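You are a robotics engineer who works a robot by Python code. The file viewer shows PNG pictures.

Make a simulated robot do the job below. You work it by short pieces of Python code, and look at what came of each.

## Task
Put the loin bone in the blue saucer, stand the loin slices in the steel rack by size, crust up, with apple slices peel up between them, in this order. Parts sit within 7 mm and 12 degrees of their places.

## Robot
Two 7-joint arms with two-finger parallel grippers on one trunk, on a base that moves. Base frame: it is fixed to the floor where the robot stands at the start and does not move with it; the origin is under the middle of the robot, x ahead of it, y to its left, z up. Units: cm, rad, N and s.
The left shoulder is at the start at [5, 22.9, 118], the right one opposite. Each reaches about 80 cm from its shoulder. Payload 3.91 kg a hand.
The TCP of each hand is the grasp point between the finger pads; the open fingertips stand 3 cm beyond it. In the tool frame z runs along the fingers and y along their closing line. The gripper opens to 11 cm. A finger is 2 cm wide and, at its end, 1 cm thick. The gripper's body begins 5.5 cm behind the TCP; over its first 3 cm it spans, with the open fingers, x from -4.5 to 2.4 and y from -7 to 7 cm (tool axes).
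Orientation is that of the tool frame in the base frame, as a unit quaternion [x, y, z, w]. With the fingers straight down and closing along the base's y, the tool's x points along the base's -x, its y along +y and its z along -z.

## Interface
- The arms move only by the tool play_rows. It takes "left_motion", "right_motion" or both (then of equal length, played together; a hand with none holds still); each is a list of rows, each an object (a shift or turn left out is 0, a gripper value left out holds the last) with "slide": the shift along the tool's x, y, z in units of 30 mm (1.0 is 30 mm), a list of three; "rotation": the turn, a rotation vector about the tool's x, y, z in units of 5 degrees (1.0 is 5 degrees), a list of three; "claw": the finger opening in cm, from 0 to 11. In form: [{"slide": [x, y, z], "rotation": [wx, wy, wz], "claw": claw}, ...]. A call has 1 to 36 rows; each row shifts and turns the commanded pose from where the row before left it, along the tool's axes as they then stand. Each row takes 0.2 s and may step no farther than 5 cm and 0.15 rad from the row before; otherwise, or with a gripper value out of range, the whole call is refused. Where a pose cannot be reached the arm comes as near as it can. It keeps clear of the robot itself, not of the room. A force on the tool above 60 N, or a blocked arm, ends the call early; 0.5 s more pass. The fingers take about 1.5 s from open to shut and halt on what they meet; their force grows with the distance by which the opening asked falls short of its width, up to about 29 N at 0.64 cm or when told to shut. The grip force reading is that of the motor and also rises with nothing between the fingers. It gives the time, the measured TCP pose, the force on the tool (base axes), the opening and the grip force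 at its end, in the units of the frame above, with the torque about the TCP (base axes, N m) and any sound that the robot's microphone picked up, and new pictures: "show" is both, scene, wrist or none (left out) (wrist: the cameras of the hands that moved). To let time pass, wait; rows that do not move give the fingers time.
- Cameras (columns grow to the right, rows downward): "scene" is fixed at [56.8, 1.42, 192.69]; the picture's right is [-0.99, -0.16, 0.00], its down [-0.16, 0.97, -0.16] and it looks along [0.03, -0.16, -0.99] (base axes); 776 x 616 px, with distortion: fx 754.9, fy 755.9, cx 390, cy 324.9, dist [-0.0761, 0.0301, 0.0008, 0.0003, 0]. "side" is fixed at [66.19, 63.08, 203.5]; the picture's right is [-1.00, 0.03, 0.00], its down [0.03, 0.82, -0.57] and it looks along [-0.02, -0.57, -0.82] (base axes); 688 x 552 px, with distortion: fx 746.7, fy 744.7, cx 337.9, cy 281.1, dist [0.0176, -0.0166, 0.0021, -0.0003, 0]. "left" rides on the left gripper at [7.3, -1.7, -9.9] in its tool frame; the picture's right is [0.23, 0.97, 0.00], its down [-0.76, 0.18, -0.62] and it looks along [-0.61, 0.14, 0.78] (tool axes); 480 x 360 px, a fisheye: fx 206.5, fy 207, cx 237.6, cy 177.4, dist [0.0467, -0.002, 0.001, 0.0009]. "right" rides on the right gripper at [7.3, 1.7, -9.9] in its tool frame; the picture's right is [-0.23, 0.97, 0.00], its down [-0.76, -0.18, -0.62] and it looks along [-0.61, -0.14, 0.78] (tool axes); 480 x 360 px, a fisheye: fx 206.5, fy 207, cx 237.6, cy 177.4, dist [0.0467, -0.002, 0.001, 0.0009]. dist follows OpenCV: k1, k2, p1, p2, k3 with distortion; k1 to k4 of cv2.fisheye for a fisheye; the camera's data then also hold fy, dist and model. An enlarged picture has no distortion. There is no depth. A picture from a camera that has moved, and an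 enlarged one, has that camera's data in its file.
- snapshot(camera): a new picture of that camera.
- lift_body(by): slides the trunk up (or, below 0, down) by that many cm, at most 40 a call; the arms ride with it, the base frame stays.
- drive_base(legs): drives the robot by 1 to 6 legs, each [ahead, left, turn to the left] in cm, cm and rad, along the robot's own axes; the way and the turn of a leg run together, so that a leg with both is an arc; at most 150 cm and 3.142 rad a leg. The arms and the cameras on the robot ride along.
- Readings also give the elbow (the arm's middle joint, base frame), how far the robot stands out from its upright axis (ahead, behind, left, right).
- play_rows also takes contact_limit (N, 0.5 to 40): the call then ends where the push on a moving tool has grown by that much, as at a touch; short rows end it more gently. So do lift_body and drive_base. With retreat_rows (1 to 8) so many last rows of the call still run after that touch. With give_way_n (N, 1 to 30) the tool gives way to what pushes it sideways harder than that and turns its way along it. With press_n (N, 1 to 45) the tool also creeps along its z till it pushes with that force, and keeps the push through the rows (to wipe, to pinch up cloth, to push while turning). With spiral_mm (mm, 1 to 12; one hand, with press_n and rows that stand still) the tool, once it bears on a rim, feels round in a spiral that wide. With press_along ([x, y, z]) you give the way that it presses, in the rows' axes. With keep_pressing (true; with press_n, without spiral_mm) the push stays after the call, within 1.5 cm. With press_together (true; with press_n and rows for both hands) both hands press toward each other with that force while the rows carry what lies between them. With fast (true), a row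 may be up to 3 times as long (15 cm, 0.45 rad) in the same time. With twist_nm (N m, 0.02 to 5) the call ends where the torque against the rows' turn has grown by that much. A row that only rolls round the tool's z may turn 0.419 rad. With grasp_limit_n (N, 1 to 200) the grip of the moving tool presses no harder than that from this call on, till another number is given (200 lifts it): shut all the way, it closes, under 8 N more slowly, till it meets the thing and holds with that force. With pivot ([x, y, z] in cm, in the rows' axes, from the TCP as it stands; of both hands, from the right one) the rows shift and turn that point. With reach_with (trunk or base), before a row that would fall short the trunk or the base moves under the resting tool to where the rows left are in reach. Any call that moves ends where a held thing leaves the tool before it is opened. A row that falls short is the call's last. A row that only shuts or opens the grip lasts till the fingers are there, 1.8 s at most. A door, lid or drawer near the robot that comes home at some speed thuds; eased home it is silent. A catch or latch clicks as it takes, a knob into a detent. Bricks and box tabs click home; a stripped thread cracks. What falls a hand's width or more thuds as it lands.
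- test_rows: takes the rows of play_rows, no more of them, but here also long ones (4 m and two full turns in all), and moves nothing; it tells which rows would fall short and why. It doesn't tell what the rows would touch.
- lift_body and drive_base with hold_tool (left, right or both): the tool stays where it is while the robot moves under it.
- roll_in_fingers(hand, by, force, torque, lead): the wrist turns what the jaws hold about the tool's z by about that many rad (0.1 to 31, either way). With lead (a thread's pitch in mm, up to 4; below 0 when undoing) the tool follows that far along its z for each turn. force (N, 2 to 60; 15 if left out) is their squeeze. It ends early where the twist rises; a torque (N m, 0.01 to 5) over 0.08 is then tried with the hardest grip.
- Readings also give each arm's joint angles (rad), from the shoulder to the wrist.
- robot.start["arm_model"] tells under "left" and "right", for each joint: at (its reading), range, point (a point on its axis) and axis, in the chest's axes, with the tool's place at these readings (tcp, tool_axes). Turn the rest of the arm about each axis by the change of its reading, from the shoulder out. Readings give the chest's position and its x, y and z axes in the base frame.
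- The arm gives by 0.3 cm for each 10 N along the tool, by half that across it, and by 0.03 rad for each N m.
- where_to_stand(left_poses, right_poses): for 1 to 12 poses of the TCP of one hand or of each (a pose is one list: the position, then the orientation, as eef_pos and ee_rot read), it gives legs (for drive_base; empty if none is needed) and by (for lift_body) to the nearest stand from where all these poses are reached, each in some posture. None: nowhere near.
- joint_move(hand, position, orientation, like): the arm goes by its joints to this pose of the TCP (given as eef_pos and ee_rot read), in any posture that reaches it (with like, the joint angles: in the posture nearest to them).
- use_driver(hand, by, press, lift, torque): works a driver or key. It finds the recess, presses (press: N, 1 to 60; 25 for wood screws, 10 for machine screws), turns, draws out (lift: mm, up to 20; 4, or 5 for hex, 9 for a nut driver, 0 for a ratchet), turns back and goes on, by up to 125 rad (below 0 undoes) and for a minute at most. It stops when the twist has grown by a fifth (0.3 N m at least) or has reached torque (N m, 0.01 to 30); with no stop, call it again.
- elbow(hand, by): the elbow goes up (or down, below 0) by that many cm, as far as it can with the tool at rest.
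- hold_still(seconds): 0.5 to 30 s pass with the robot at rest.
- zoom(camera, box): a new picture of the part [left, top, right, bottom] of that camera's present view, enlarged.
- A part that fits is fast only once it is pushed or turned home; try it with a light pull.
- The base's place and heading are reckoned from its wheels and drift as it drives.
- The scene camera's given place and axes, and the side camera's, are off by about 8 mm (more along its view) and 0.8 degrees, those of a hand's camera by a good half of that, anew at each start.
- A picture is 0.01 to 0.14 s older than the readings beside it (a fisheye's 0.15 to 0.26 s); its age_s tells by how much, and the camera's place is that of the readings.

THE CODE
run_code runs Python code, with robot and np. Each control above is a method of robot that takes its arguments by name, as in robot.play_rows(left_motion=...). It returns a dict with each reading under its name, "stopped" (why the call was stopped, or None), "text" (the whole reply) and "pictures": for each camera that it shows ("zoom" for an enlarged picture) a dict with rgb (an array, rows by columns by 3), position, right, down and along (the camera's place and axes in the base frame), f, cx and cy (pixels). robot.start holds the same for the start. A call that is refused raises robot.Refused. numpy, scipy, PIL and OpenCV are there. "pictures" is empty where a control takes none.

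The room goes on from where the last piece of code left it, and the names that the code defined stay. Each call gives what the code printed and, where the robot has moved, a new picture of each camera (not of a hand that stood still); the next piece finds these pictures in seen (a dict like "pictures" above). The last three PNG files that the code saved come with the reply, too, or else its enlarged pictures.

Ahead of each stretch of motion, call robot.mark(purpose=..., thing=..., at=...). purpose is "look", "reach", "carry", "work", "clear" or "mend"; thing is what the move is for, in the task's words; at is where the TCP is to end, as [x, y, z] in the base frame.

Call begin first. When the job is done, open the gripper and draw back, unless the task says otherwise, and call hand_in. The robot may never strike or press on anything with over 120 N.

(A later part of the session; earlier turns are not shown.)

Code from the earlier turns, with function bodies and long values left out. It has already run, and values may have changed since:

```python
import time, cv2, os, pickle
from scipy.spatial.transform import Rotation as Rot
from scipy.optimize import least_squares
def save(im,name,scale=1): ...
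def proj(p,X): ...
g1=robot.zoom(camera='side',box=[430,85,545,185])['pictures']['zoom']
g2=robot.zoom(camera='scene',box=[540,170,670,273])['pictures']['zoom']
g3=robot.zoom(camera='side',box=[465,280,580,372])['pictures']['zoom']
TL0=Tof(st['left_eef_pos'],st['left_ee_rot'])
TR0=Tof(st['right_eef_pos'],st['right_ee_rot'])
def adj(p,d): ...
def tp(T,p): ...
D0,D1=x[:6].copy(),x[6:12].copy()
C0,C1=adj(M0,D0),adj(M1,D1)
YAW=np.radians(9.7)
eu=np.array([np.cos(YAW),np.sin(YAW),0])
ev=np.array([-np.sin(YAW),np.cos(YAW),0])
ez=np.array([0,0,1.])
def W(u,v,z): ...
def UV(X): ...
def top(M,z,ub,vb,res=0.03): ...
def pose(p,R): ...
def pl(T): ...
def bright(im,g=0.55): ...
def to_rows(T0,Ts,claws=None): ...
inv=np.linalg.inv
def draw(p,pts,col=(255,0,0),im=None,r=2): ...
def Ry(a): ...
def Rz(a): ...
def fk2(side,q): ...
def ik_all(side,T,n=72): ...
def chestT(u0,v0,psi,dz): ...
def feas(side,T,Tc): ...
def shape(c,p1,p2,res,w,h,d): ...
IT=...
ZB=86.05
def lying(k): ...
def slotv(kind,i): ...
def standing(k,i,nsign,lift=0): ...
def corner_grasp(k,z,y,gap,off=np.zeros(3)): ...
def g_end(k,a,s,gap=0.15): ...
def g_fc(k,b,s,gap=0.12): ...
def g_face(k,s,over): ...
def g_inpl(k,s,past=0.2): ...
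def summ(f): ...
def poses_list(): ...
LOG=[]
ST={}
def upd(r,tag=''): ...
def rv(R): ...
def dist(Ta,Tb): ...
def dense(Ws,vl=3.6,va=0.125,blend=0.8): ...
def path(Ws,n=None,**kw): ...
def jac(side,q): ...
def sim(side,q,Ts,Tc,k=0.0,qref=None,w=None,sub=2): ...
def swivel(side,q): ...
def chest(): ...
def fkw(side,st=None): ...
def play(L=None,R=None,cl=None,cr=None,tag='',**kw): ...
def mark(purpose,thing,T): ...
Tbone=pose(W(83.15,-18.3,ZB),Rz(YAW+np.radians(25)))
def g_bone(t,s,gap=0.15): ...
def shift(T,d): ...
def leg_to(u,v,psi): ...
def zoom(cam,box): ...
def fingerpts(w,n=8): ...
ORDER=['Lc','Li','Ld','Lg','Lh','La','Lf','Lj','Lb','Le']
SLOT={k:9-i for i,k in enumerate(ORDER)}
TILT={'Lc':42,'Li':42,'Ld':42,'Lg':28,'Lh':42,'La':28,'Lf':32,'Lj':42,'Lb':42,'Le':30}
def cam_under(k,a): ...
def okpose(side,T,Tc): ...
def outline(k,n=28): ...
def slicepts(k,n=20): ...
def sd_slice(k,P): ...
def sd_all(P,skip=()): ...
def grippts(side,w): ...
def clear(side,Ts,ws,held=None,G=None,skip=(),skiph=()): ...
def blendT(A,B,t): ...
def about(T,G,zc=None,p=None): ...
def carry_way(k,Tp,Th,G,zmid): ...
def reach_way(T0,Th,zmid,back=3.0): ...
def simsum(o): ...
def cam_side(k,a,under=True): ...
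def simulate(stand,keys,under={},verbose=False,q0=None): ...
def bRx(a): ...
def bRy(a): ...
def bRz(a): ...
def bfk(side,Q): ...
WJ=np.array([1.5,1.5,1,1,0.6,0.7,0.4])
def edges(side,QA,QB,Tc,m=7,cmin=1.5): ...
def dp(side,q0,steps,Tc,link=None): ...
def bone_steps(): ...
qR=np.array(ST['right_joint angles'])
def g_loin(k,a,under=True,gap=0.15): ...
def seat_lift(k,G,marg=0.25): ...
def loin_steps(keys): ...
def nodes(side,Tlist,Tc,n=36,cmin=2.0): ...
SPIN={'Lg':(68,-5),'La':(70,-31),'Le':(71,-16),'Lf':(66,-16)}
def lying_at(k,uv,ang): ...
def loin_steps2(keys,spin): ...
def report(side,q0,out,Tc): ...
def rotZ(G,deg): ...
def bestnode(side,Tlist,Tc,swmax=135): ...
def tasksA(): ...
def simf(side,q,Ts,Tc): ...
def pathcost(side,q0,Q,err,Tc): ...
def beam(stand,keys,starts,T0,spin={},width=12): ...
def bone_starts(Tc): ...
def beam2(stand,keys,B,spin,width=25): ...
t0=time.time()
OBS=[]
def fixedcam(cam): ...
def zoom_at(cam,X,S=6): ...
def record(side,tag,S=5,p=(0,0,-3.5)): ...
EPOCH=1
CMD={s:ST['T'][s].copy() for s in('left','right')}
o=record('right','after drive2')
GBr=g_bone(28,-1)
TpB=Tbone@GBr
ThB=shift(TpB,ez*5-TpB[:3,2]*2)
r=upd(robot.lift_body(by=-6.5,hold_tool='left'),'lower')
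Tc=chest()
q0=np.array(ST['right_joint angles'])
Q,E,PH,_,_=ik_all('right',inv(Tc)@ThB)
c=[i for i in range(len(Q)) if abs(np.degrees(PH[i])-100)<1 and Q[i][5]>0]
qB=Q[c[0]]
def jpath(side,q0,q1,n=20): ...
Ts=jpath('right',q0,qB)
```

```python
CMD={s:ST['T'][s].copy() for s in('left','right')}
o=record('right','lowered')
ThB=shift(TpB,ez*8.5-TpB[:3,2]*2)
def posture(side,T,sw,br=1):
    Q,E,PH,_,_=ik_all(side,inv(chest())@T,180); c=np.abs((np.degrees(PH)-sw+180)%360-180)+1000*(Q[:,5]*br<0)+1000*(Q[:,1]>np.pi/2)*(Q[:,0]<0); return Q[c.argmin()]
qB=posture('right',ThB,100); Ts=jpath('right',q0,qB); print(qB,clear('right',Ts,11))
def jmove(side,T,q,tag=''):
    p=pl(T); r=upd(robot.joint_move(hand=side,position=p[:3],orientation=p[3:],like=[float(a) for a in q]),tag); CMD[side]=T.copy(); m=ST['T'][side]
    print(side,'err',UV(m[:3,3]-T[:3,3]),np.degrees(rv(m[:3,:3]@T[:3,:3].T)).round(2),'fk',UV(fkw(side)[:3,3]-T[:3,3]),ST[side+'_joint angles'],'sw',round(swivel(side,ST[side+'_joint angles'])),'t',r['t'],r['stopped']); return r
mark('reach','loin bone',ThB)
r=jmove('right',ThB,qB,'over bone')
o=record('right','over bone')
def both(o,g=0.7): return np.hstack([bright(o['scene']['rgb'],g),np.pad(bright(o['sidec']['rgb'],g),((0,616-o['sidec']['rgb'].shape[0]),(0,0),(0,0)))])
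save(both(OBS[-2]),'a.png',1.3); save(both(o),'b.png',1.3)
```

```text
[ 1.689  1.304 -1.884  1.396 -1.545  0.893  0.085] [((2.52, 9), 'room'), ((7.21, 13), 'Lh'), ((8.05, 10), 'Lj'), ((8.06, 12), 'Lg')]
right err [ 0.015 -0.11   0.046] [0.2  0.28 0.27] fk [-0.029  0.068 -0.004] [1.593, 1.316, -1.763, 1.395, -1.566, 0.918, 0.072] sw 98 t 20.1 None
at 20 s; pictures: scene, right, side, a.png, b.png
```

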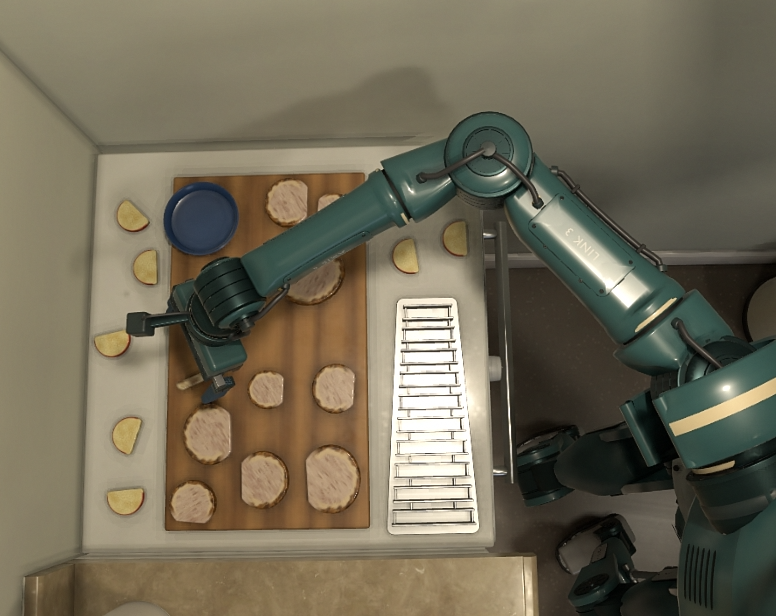

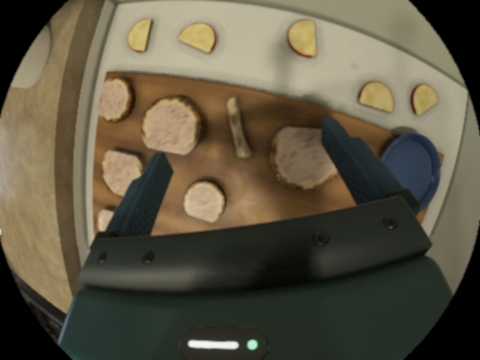

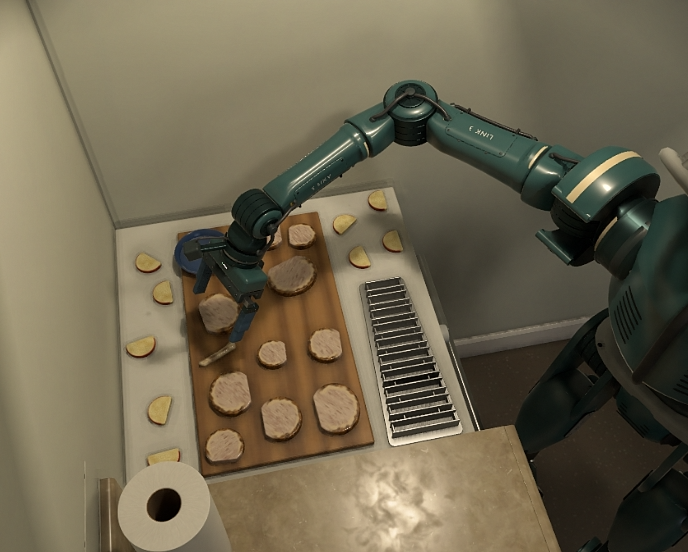

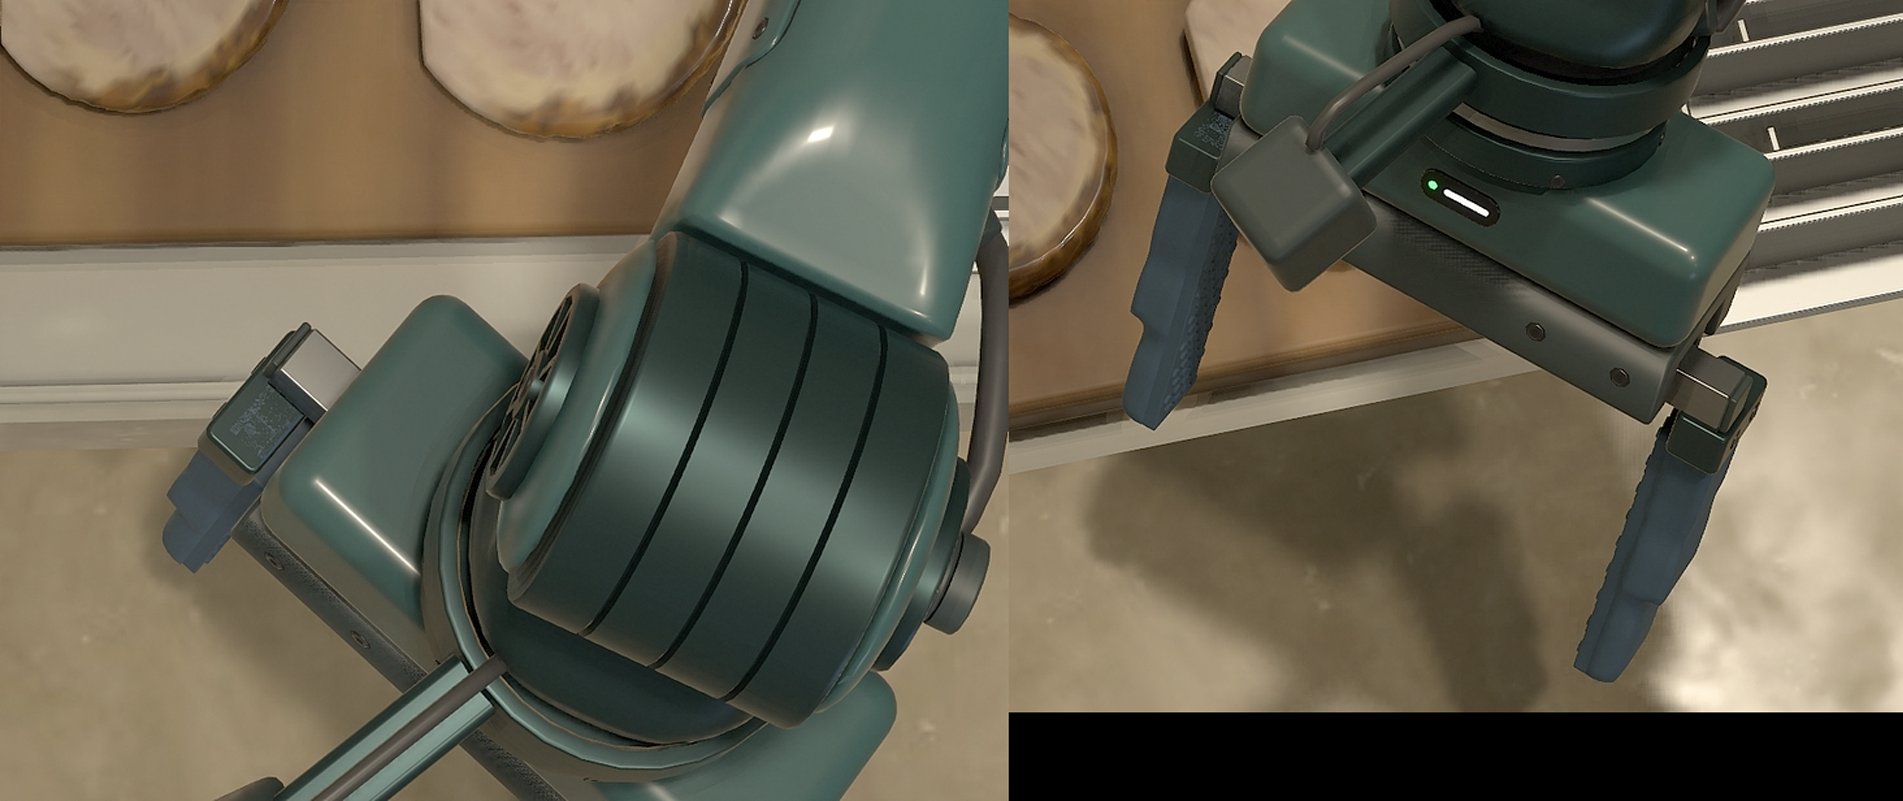

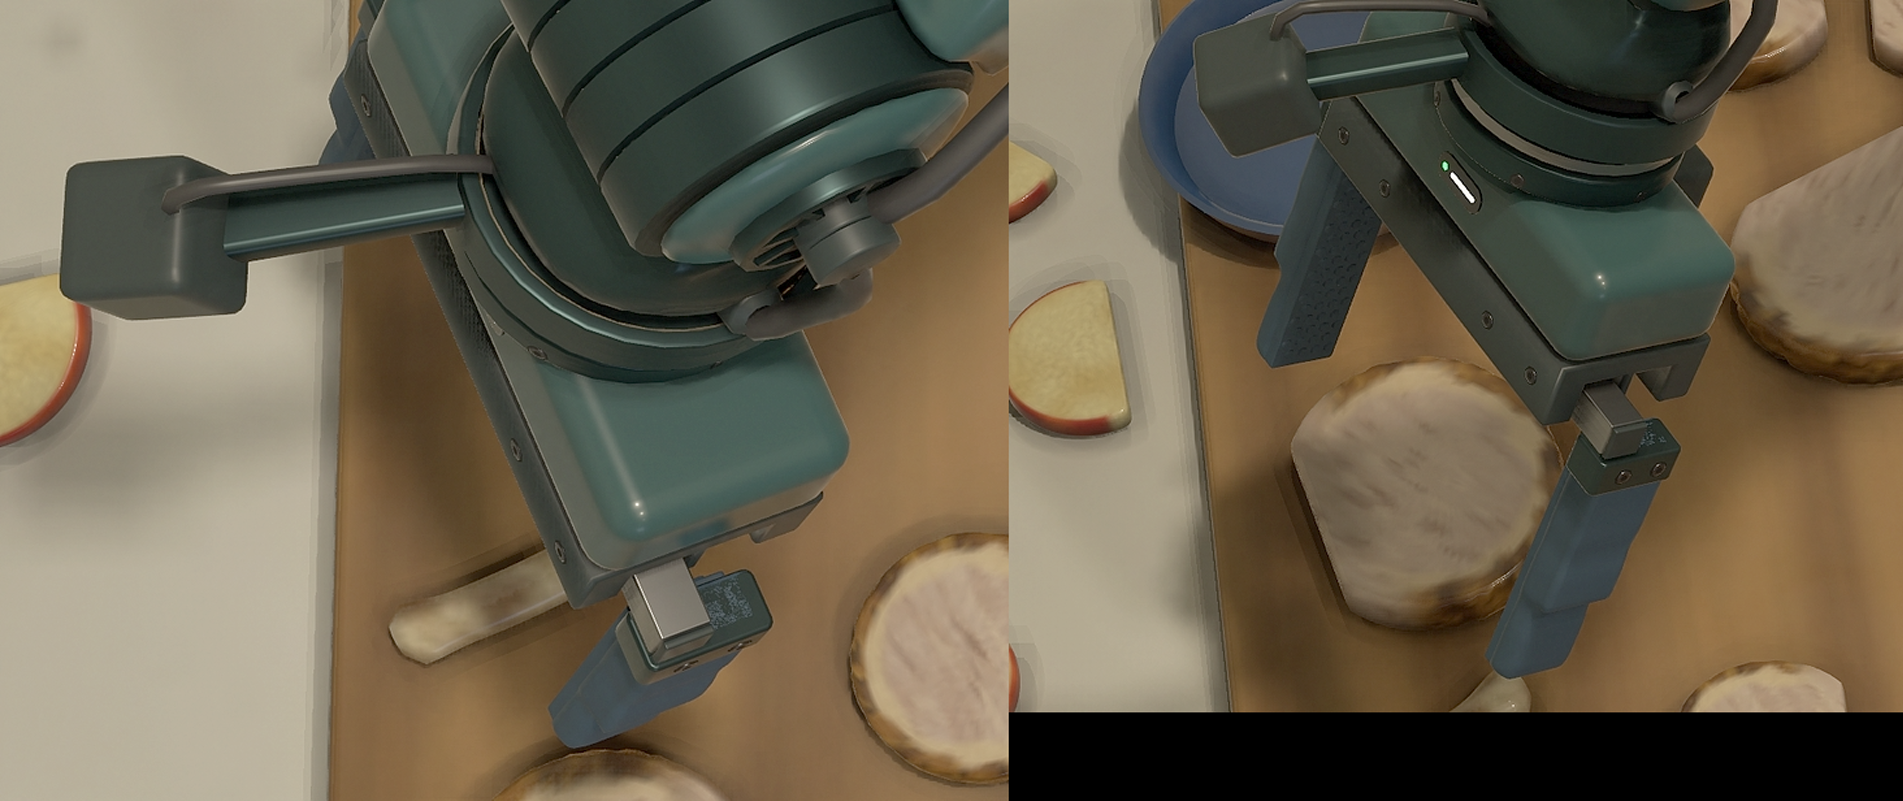

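```python
def mk(sc,sd,s=1.3): return {'scene':{k:(v[0]/s,v[1]/s) for k,v in sc.items()},'sidec':{k:(v[0]/s-776,v[1]/s) for k,v in sd.items()}}
OBS[1]['marks']=mk({'b+':(273,560),'a+':(361,641)},{'a-':(1536,331),'b-':(1620,376),'led':(1433,184)})
OBS[2]['marks']=mk({'b+':(366,105),'a-':(516,450),'b-':(560,551),'c-+':(685,666),'c--':(740,646)},{'b+':(1343,134),'a+':(1384,187),'a-':(1487,319),'b-':(1531,375),'led':(1445,166),'c-+':(1623,477),'c--':(1659,468),'ti+':(1302,361),'to-':(1533,673)})
OBS0=[dict(tag='s',side='right',T=TR0,F=fkw('right',LOG[0][1]),C=TR0,w=11.02,scene=g2,sidec=g1,epoch=0,marks={'scene':{'c+-':(328,439),'c++':(390,448),'to+':(259,522)},'sidec':{'c+-':(357,346),'c++':(394,345),'to+':(329,515)}}),
      dict(tag='s',side='left',T=TL0,F=fkw('left',LOG[0][1]),C=TL0,w=11.0,scene=g2,sidec=g3,epoch=0,marks={'scene':{},'sidec':{'c+-':(345,338),'c++':(396,335),'to+':(294,492)}})]
FP0=np.array([2.4,2.6,4.5,-6.2, 2.4,0.6,-9.0, 0.54,1.46,-4.6, 0.85]); FPS=np.array([.1,.3,.3,.5, .2,.5,.5, .1,.2,.3,.15])
def feat(n,fp,w):
    sg=lambda c:1 if c=='+' else -1
    if n[0] in'ab' and len(n)==2: return np.array([fp[0],sg(n[1])*fp[1 if n[0]=='a' else 2],fp[3]])
    if n[0] in'AB' and len(n)==2: return np.array([-fp[0],sg(n[1])*fp[1 if n[0]=='A' else 2],fp[3]])
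    if n=='led': return fp[4:7]
    if n[0]=='c': return np.array([sg(n[2])*fp[7],sg(n[1])*(w/2+fp[8]),fp[9]])
    if n[:2]=='ti': return np.array([0,sg(n[2])*w/2,3])
    if n[:2]=='to': return np.array([0,sg(n[2])*(w/2+fp[10]),3])
def camT(p,cam):  # camera in the cameras' own world
    return adj(p,D0 if cam=='scene' else D1)
PIV=np.array([65,-10,87.])
def sim3(g,e):  # camera world -> robot frame ; g=(scale,dz,rx,ry) e=(dx,dy,yaw)
    R=Rot.from_rotvec([g[2],g[3],e[2]]).as_matrix(); s=1+g[0]; return s,R,PIV+np.array([e[0],e[1],g[1]])-s*R@PIV
def meanpose(o):
    Ts=[o['T'],o['F'],o['C']]; return pose(np.mean([T[:3,3] for T in Ts],0),Rot.from_matrix([T[:3,:3] for T in Ts[:2]]).mean().as_matrix())
def calib(verbose=True):
    global REG,FP,PD
    ob=[o for o in OBS0+OBS if o.get('marks')]; ne=EPOCH+1
    cams=[{c:camT(o[c],'scene' if c=='scene' else 'side') for c in('scene','sidec')} for o in ob]; MP=[meanpose(o) for o in ob]
    def split(x): return x[:4],x[4:4+3*ne].reshape(ne,3),x[4+3*ne:15+3*ne],x[15+3*ne:].reshape(-1,6)
    def f(x,det=False):
        g,e,fp,pd=split(x); r=list(g/[0.005,0.6,0.001,0.001])+list((e/[2,2,0.03]).ravel())+list((fp-FP0)/FPS)+list((pd/[.06,.06,.06,.003,.003,.003]).ravel()); D=[]
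        for o,cm,T0,d in zip(ob,cams,MP,pd):
            s,R,t=sim3(g,e[o['epoch']]); T=pose(T0[:3,3]+d[:3],Rot.from_rotvec(d[3:]).as_matrix()@T0[:3,:3])
            for c in('scene','sidec'):
                for n,uv in o['marks'][c].items():
                    X=tp(T,feat(n,fp,o['w']))[0]; rr=proj(cm[c],R.T@(X-t)/s)[0]-uv; r+=list(rr/(2.5 if n[0]=='t' else 1.0)); D.append((o['tag'],c,n,rr.round(1)))
        return D if det else np.array(r)
    so=least_squares(f,np.r_[np.zeros(4+3*ne),FP0,np.zeros(6*len(ob))],loss='soft_l1',x_scale='jac'); g,e,FP,PD=split(so.x); REG=(g,e)
    sd=np.sqrt(np.diag(inv(so.jac.T@so.jac)))
    if verbose:
        print('g',g.round(4),'sd',sd[:4].round(4)); print('e',e.round(4).tolist(),'sd',sd[4+3*EPOCH:7+3*EPOCH].round(4)); print('fp',FP)
        for o,d in list(zip(ob,PD))[-6:]: print('  ',o['tag'],d[:3].round(2),np.degrees(d[3:]).round(2))
        print('  big:',[d for d in f(so.x,True) if np.abs(d[3]).max()>2.0])
    setframe()
eu0,ev0=np.array([np.cos(YAW),np.sin(YAW),0]),np.array([-np.sin(YAW),np.cos(YAW),0]); YAW0=YAW
def setframe():
    """table frame (fixed to the cameras) expressed in the robot's frame"""
    global TF,TS,eu,ev,ez,YAW
    g,e=REG; s,R,t=sim3(g,e[EPOCH]); TS=s; TF=pose(t,R@Rz(YAW0)); eu,ev,ez=TF[:3,0],TF[:3,1],TF[:3,2]; YAW=YAW0+e[EPOCH][2]
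calib()
```

```text
g [ 0.002  0.213  0.    -0.   ] sd [0.002 0.087 0.001 0.001]
e [[0.1305, 0.2686, 0.0005], [0.3529, 1.1873, 0.0196]] sd [0.077 0.074 0.003]
fp [ 2.325  2.535  4.611 -6.349  2.475  0.627 -8.735  0.548  1.641 -4.83   1.033]
   s [-0.    0.    0.04] [ 0.06  0.08 -0.01]
   s [ 0. -0.  0.] [-0.   -0.    0.01]
   after drive2 [ 0.22 -0.39 -0.1 ] [ 0.06  0.04 -0.07]
   lowered [-0.07  0.07  0.01] [-0.04 -0.03  0.02]
   over bone [-0.01  0.01  0.01] [-0.   -0.03  0.06]
  big: [('s', 'scene', 'to+', array([-5.4, -1.5]))]
at 20 s; pictures: none, as the robot has not moved
```

```python
eu,ev,ez,YAW=eu0,ev0,np.array([0,0,1.]),YAW0
def setframe(): pass
OBS[0]['marks']=None; calib(False)
def toR(T): s,R,t=sim3(REG[0],REG[1][EPOCH]); return pose(s*R@T[:3,3]+t,R@T[:3,:3])
def toC(T): s,R,t=sim3(REG[0],REG[1][EPOCH]); return pose(R.T@(T[:3,3]-t)/s,R.T@T[:3,:3])
def chestR(): return pose(ST['chest position'],np.array(ST['chest axes']).T)
def chest(): return toC(chestR())
def cur(side): return toC(CMD[side])
def meas(side):
    a,b=ST['T'][side],fkw(side); return toC(pose((a[:3,3]+b[:3,3])/2,Rot.from_matrix([a[:3,:3],b[:3,:3]]).mean().as_matrix()))
def qnow(side): return np.array(ST[side+'_joint angles'])
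def mkargs(L,R,cl,cr):
    args={}; n=max(len(L or []),len(R or []))
    for side,Ts,c in(('left',L,cl),('right',R,cr)):
        if Ts is None: continue
        Ts=list(Ts)+[Ts[-1]]*(n-len(Ts))
        if c is not None:
            c=list(c) if isinstance(c,(list,tuple,np.ndarray)) else [c]
            c=c+[None]*(n-len(c))
        args[side+'_motion']=to_rows(CMD[side],[toR(T) for T in Ts],c)
    return args
def test(L=None,R=None): return robot.test_rows(**mkargs(L,R,None,None))['text']
def play(L=None,R=None,cl=None,cr=None,tag='',**kw):
    r=upd(robot.play_rows(**mkargs(L,R,cl,cr),**kw),tag)
    for side,Ts in(('left',L),('right',R)):
        if Ts is None: continue
        m=meas(side); G=Ts[-1]
        print(' ',tag,side,'at',UV(m[:3,3]).round(2),'err',UV(m[:3,3]-G[:3,3]).round(2),np.degrees(UV(rv(m[:3,:3]@G[:3,:3].T))).round(2),'F',UV(ST[side+'_contact_force']).round(1),'w',ST[side+'_width'],'gf',ST[side+'_finger_force'],'q',qnow(side).round(2),'sw',round(swivel(side,qnow(side))))
        CMD[side]=toR(G) if not r['stopped'] else toR(m)
    print('    t',r['t'],'stopped',r['stopped'],'chest z',ST['chest position'][2],[l for l in r['text'].split('\n') if not any(l.startswith(p) for p in('t:','left_','right_','trunk','robot x','stands','chest','stops so','left joints allow','right joints allow'))])
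    LOG[-1][1]['CMD']={s:CMD[s].copy() for s in CMD}
    return r
def mark(purpose,thing,T): robot.mark(purpose=purpose,thing=thing,at=[round(float(a),1) for a in toR(T)[:3,3]])
def jmove(side,T,q,tag=''):
    p=pl(toR(T)); r=upd(robot.joint_move(hand=side,position=p[:3],orientation=p[3:],like=[float(a) for a in q]),tag); CMD[side]=toR(T); m=meas(side)
    print(side,'err',UV(m[:3,3]-T[:3,3]),np.degrees(rv(m[:3,:3]@T[:3,:3].T)).round(2),qnow(side),'sw',round(swivel(side,qnow(side))),'t',r['t'],r['stopped']); return r
def record(side,tag,S=5,p=(0,0,-3.0)):
    X=tp(meas(side),p)[0]
    o=dict(tag=tag,side=side,T=ST['T'][side].copy(),F=fkw(side),C=CMD[side].copy(),w=ST[side+'_width'],scene=zoom_at('scene',X,S),sidec=zoom_at('side',X,S),wrist=robot.snapshot(camera=side)['pictures'][side],epoch=EPOCH)
    OBS.append(o); return o
def line(A,B,n): return [blendT(A,B,t) for t in (lambda s:s*s*(3-2*s)*0.5+0.5*s)(np.arange(1,n+1)/n)]
def tips(w): return np.array([[x,s*(w/2+y),z] for s in(1,-1) for x,y,z in [(-1,0,3),(1,0,3),(-1,1,3),(1,1,3),(0,0,3),(0,1,3),(-1,1,1.5),(1,1,1.5),(-1,0,1.5),(1,0,1.5)]])
def overlay(o,T=None,extra=None,g=0.7):
    T=toC(meanpose(o)) if T is None else T; ims=[]
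    F=np.array([feat(n,FP,o['w']) for n in('a+','a-','b+','b-','A+','A-','B+','B-','led','c++','c+-','c-+','c--')])
    for c,cam in(('scene','scene'),('sidec','side')):
        p=camT(o[c],cam); im=draw(p,tp(T,tips(o['w'])),(255,0,0),bright(p['rgb'],g),1.2); im=draw(p,tp(T,F),(255,255,0),im,1.0)
        if extra is not None: im=draw(p,extra,(0,255,255),im,1.0)
        ims.append(np.pad(im,((0,616-im.shape[0]),(0,0),(0,0))))
    return np.hstack(ims)
ZB=86.08; TL=1.32
POSE={k:lying(k) for k in IT if k!='bone'}
Tbone=pose(W(83.15,-18.3,ZB),Rz(YAW+np.radians(25))); TpB=Tbone@GBr
H=shift(TpB,ez*2.5); Ts=path([cur('right'),H],n=7); print(clear('right',[TpB],3.2),test(R=Ts))
mark('reach','loin bone',TpB)
r=play(R=Ts,cr=3.2,tag='bone hover')
o=record('right','bone hover'); save(overlay(o),'a.png',1.3)
```

```text
[((0.15, 0), 'board'), ((1.3, 0), 'Ld'), ((1.37, 0), 'Lg'), ((1.53, 0), 'room')] every row is in reach
  bone hover right at [ 82.14 -18.68  91.8 ] err [ 0.01  0.09 -0.05] [ 0.13  0.23 -0.35] F [ 0.2  0.4 -0.3] w 3.16 gf 0.1 q [ 1.42  1.18 -1.78  1.25 -1.53  0.73  0.05] sw 105
    t 21.8 stopped None chest z 121.46 []
at 22 s; pictures: scene, right, side, a.png
```

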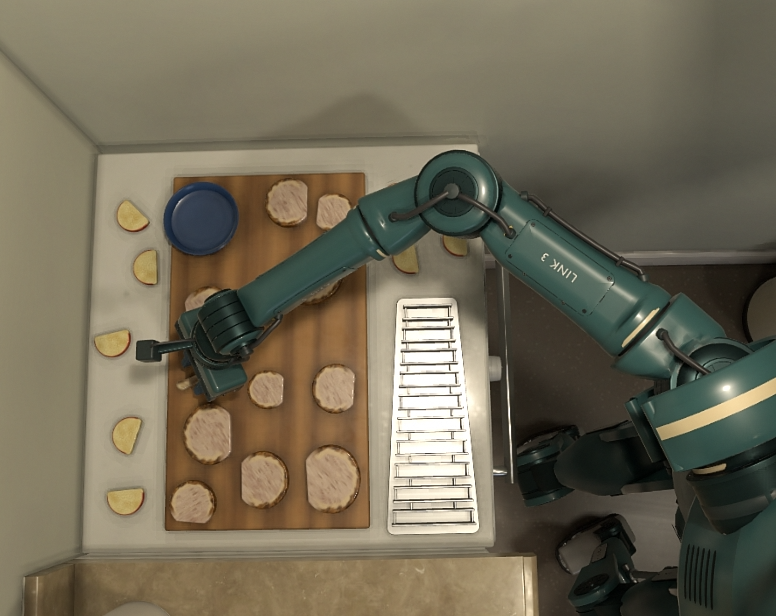

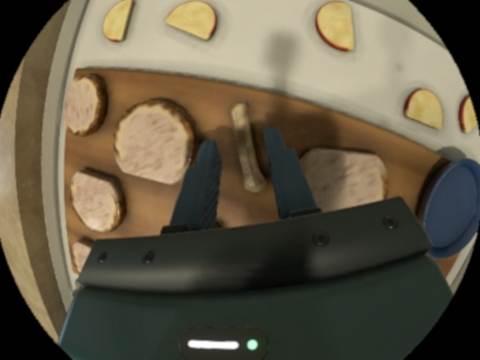

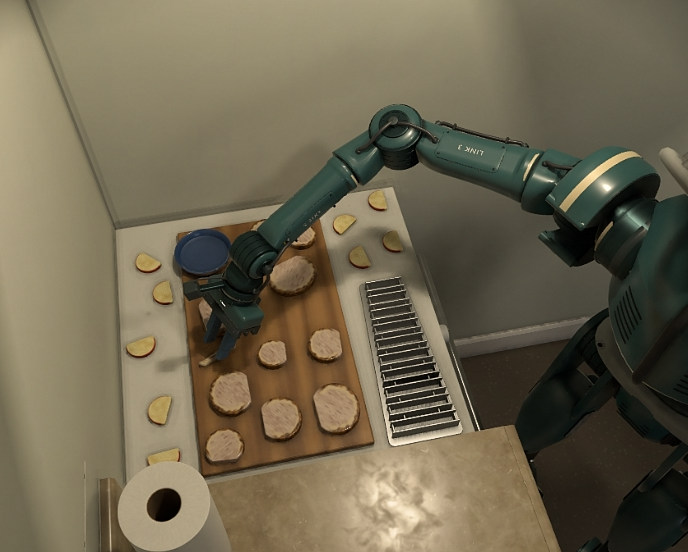

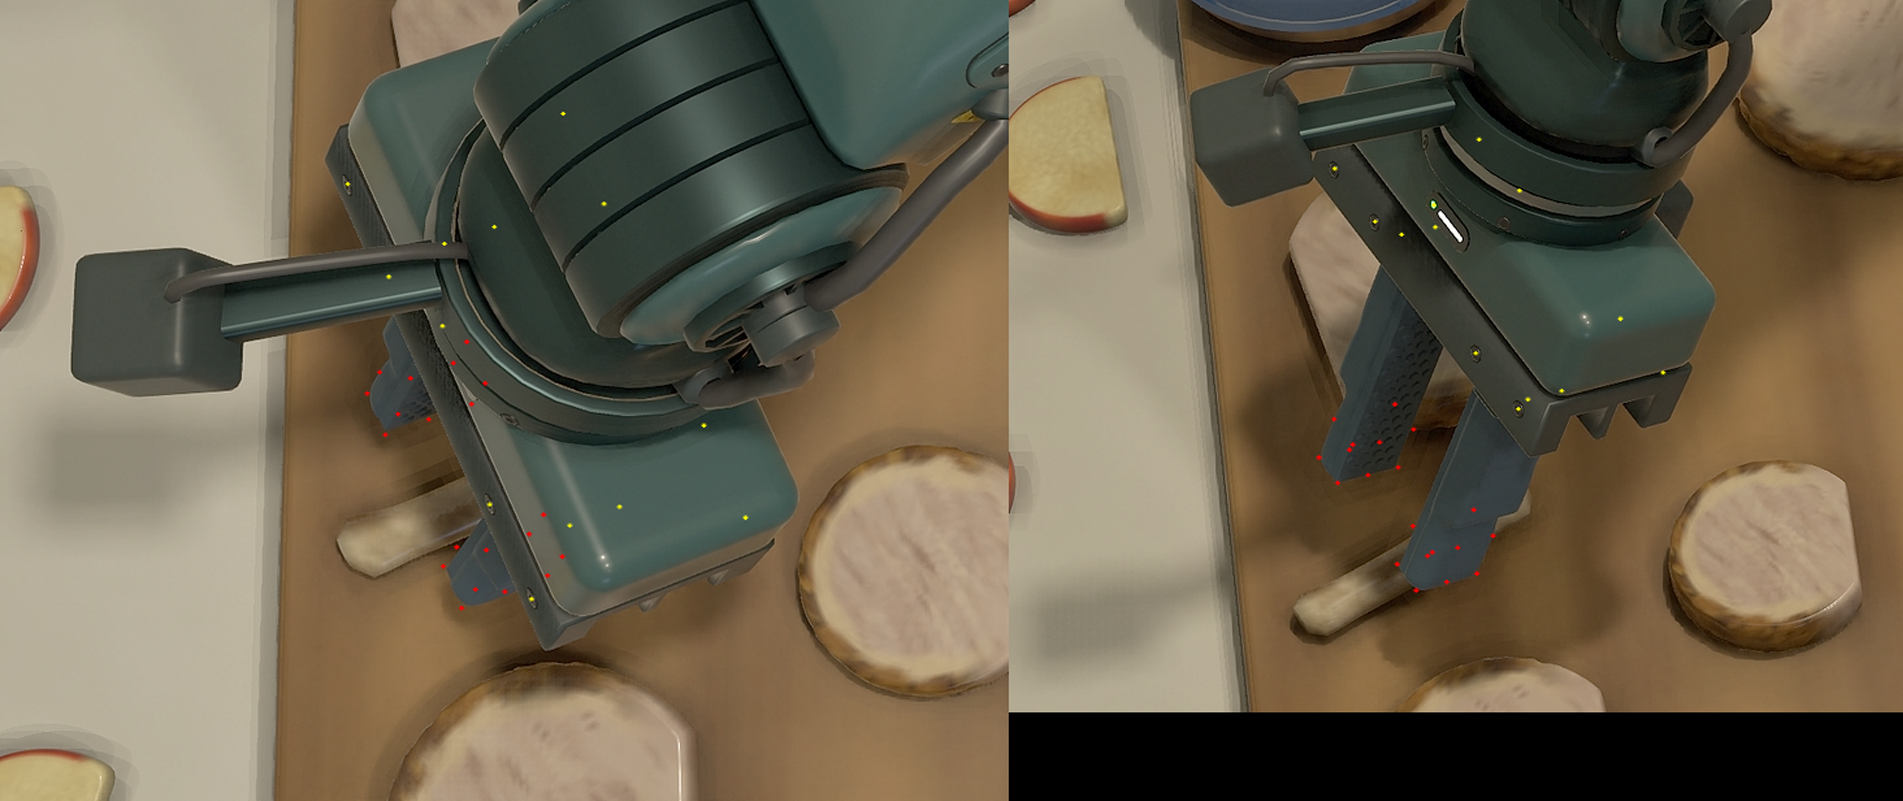

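```python
o['marks']=mk({'b+':(347,185),'a-':(489,505),'b-':(531,599)},{'b+':(1333,169),'a+':(1374,222),'a-':(1476,353),'b-':(1519,408),'led':(1433,204)})
r=play(R=line(cur('right'),TpB,3),tag='down',contact_limit=4)
r=play(R=[cur('right')],cr=0,tag='grip',grasp_limit_n=12)
TsB=pose(W(83.35,-41.38,86.8),Rz(YAW+np.radians(-12)))@GBr
if 0.8<ST['right_width']<1.9:
    T0=cur('right'); Hs=shift(TsB,ez*1.2)
    Ts=path([T0,(shift(T0,ez*3.5),0.6),shift(blendT(T0,TsB,0.3),ez*4.5),shift(TsB,ez*3.5),(Hs,0.6)])
    print(len(Ts),test(R=Ts))
    mark('carry','loin bone',TsB)
    r=play(R=Ts,tag='to saucer')
    o=record('right','over saucer'); save(overlay(o),'a.png',1.3)
```

```text
down right at [ 82.12 -18.69  89.46] err [-0.01  0.09  0.12] [ 0.14  0.24 -0.36] F [ 0.7 -0.2 -0.2] w 3.16 gf 0.1 q [ 1.37  1.16 -1.79  1.21 -1.52  0.68  0.04] sw 107
    t 23.3 stopped None chest z 121.46 []
  grip right at [ 82.13 -18.68  89.48] err [-0.    0.09  0.13] [ 0.13 -0.22  0.09] F [-0.   0.5  0.4] w 1.65 gf 10.2 q [ 1.36  1.16 -1.78  1.22 -1.52  0.67  0.03] sw 107
    t 24.7 stopped None chest z 121.46 []
12 every row is in reach
  to saucer right at [ 82.17 -41.23  91.37] err [-0.07 -0.08  0.1 ] [0.08 0.01 0.19] F [0.2 0.2 0.1] w 1.65 gf 10.3 q [ 1.37  1.3  -1.81  0.89 -1.44  0.72  0.22] sw 112
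    t 27.3 stopped None chest z 121.14 []
at 27 s; pictures: scene, right, side, a.png
```

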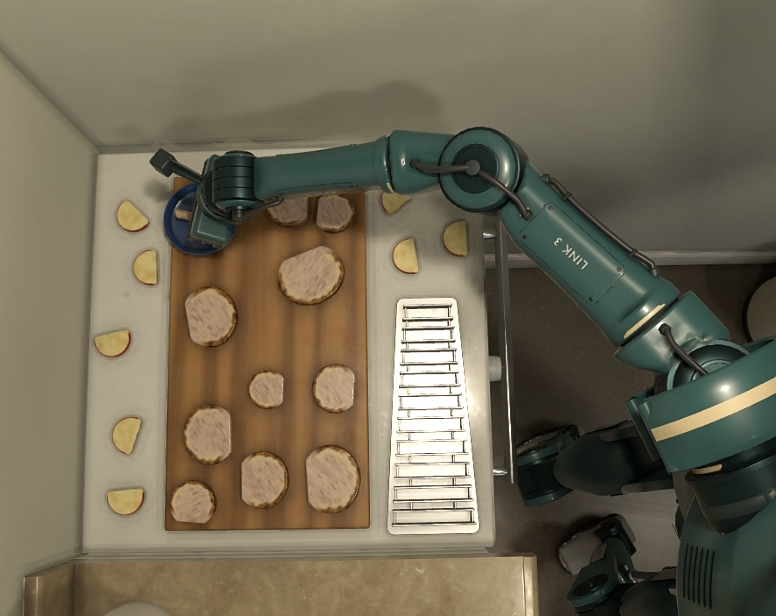

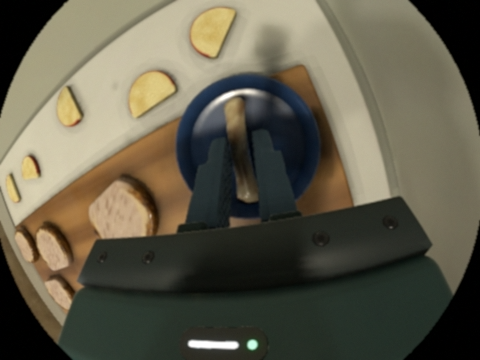

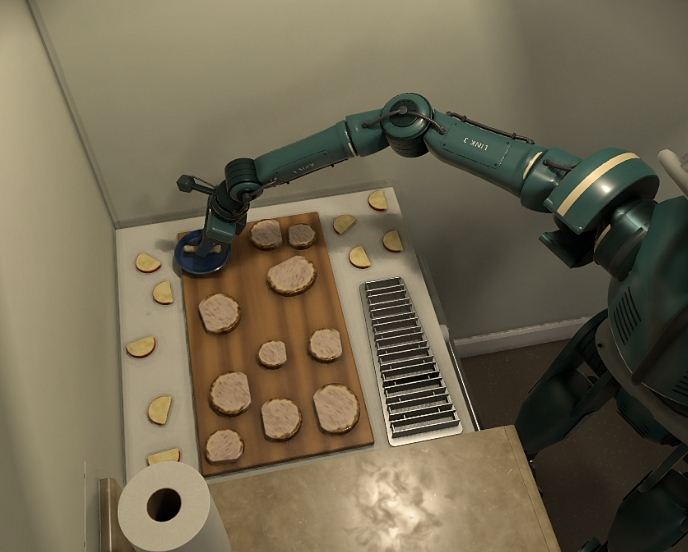

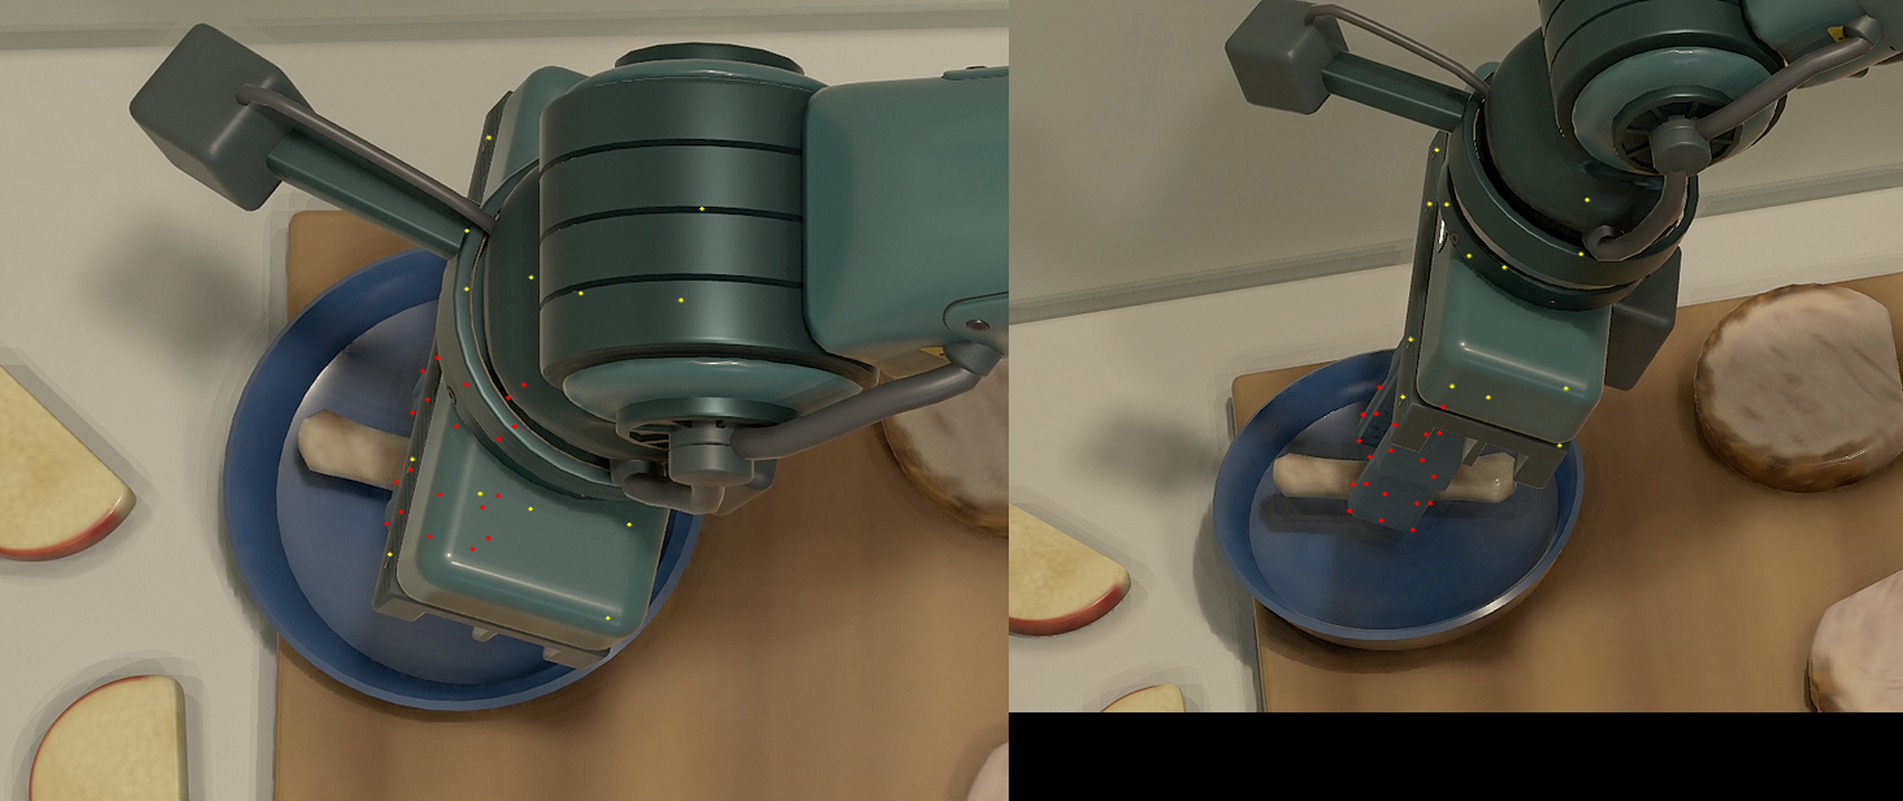

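```python
r=play(R=line(cur('right'),shift(TsB,-ez*0.5),4),tag='set bone',contact_limit=2.5)
print('tcp above plan',(meas('right')[:3,3]-TsB[:3,3]))
mark('clear','loin bone',cur('right'))
r=play(R=[cur('right')],cr=3.2,tag='open')
```

```text
set bone right at [ 82.37 -41.05  89.9 ] err [0.12 0.1  0.33] [ 0.08 -0.03  0.33] F [0.5 0.4 0.4] w 1.65 gf 10.3 q [ 1.32  1.27 -1.8   0.85 -1.4   0.69  0.2 ] sw 113
    t 28.8 stopped stopped in row 4 (right hand): the force on the tool changed by as much as was asked; the commanded pose now lies on the row's line, as far along as the tool got chest z 121.13 ["stopped in row 4 (right hand): the force on the tool changed by as much as was asked; the commanded pose now lies on the row's line, as far along as the tool got"]
tcp above plan [ 0.102  0.116 -0.172]
  open right at [ 82.34 -41.11  89.91] err [-0.02 -0.06  0.01] [ 0.01 -0.01 -0.11] F [-0.2 -0.1  0.1] w 3.25 gf 0.1 q [ 1.32  1.28 -1.8   0.85 -1.4   0.69  0.21] sw 113
    t 29.4 stopped None chest z 121.14 []
at 29 s; pictures: scene, right, side
```

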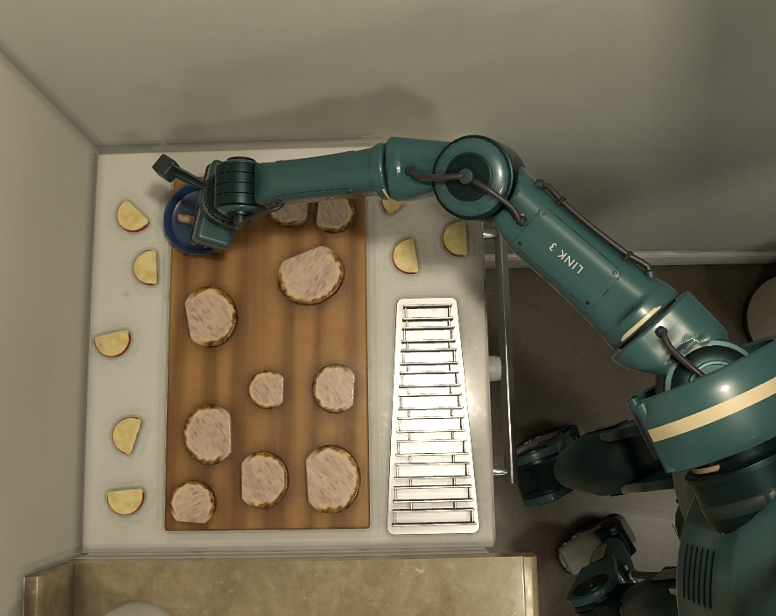

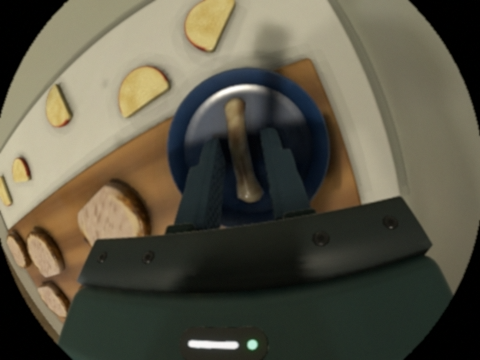

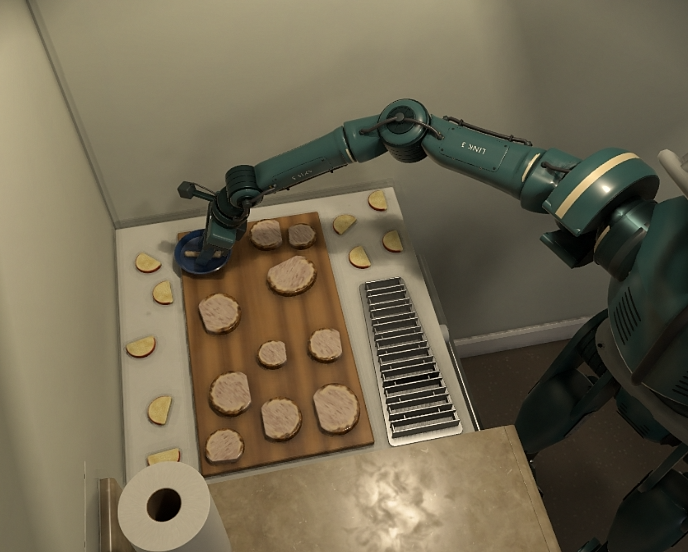

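```python
tiles=[]
for k in ORDER:
    c=IT[k]['c']; zt=ZB+TL-0.15
    im,us,vs=top(C0,zt,(c[0]-6,c[0]+6),(c[1]-6,c[1]+6),0.03); im=im[:400,:400].copy()
    o_=outline(k,40); o_=np.vstack([o_,np.linspace(o_[-1],o_[0],10)]); P=UV(tp(POSE[k],np.c_[o_,np.zeros(len(o_))]))
    for p in P: cv2.circle(im,(int((c[0]+6-p[0])/0.03*16),int((p[1]-c[1]+6)/0.03*16)),16,(0,255,255),-1,cv2.LINE_AA,4)
    cv2.putText(im,k,(5,18),0,0.6,(255,255,255),1); tiles.append(im)
save(np.vstack([np.hstack(tiles[:5]),np.hstack(tiles[5:])]),'a.png')
def beam3(keys,spin,width=15):
    global chestT
    Tc=chest(); old=chestT; chestT=lambda *a:Tc
    try: b=beam2((0,0,0,0),keys,[(0,qnow('right'),cur('right'),[])],spin,width)
    finally: chestT=old
    print(round(b[0],1))
    for h in b[3]: print('   ',*h)
print(UV(chest()[:3,3]))
beam3(ORDER,('Lg','La'))
```

```text
[ 11.335   6.108 120.942]
65.3
    Lc (True, 42) 3.7 m 0.27 c 5.0 st 0.23 err 0.000 sw 111 [ 1.48  1.43 -2.18  2.2  -1.3   0.28 -0.9 ]
    Li (True, 42) 7.4 m 0.06 c 5.9 st 0.21 err 0.000 sw 112 [ 1.52  1.54 -2.23  2.19 -1.1   0.35 -1.16]
    Ld (False, 45) 4.3 m 0.28 c 3.8 st 0.32 err 0.000 sw 111 [ 1.55  1.64 -2.21  2.19 -1.14  0.47  1.97]
    Lg ('spin', True, 160) 10.0 m 0.28 c 4.0 st 0.27 err 0.000 sw 112 [ 1.61  1.74 -2.28  2.13 -0.92  0.56 -1.46]
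    Lh (True, 42) 4.2 m 0.22 c 3.6 st 0.20 err 0.000 sw 113 [ 1.52  1.81 -2.19  2.08 -0.83  0.64 -1.6 ]
    La ('spin', True, 110) 8.8 m 0.39 c 3.0 st 0.22 err 0.000 sw 117 [ 1.4   1.85 -2.09  2.02 -0.73  0.71 -1.74]
    Lf (True, 30) 6.3 m 0.28 c 3.1 st 0.37 err 0.001 sw 125 [ 1.39  1.84 -2.2   1.81 -0.3   0.91 -2.2 ]
    Lj (False, 45) 6.4 m 0.29 c 3.3 st 0.30 err 0.000 sw 102 [ 1.81  2.07 -2.27  1.91 -0.98  1.04  1.5 ]
    Lb (False, 45) 3.6 m 0.28 c 3.0 st 0.21 err 0.000 sw 109 [ 1.66  2.04 -2.18  1.82 -0.85  1.05  1.35]
    Le (True, 30) 10.6 m 0.07 c 2.8 st 0.32 err 0.001 sw 106 [ 1.94  2.07 -2.42  1.52 -0.64  1.34 -2.04]
at 29 s; pictures: a.png
```

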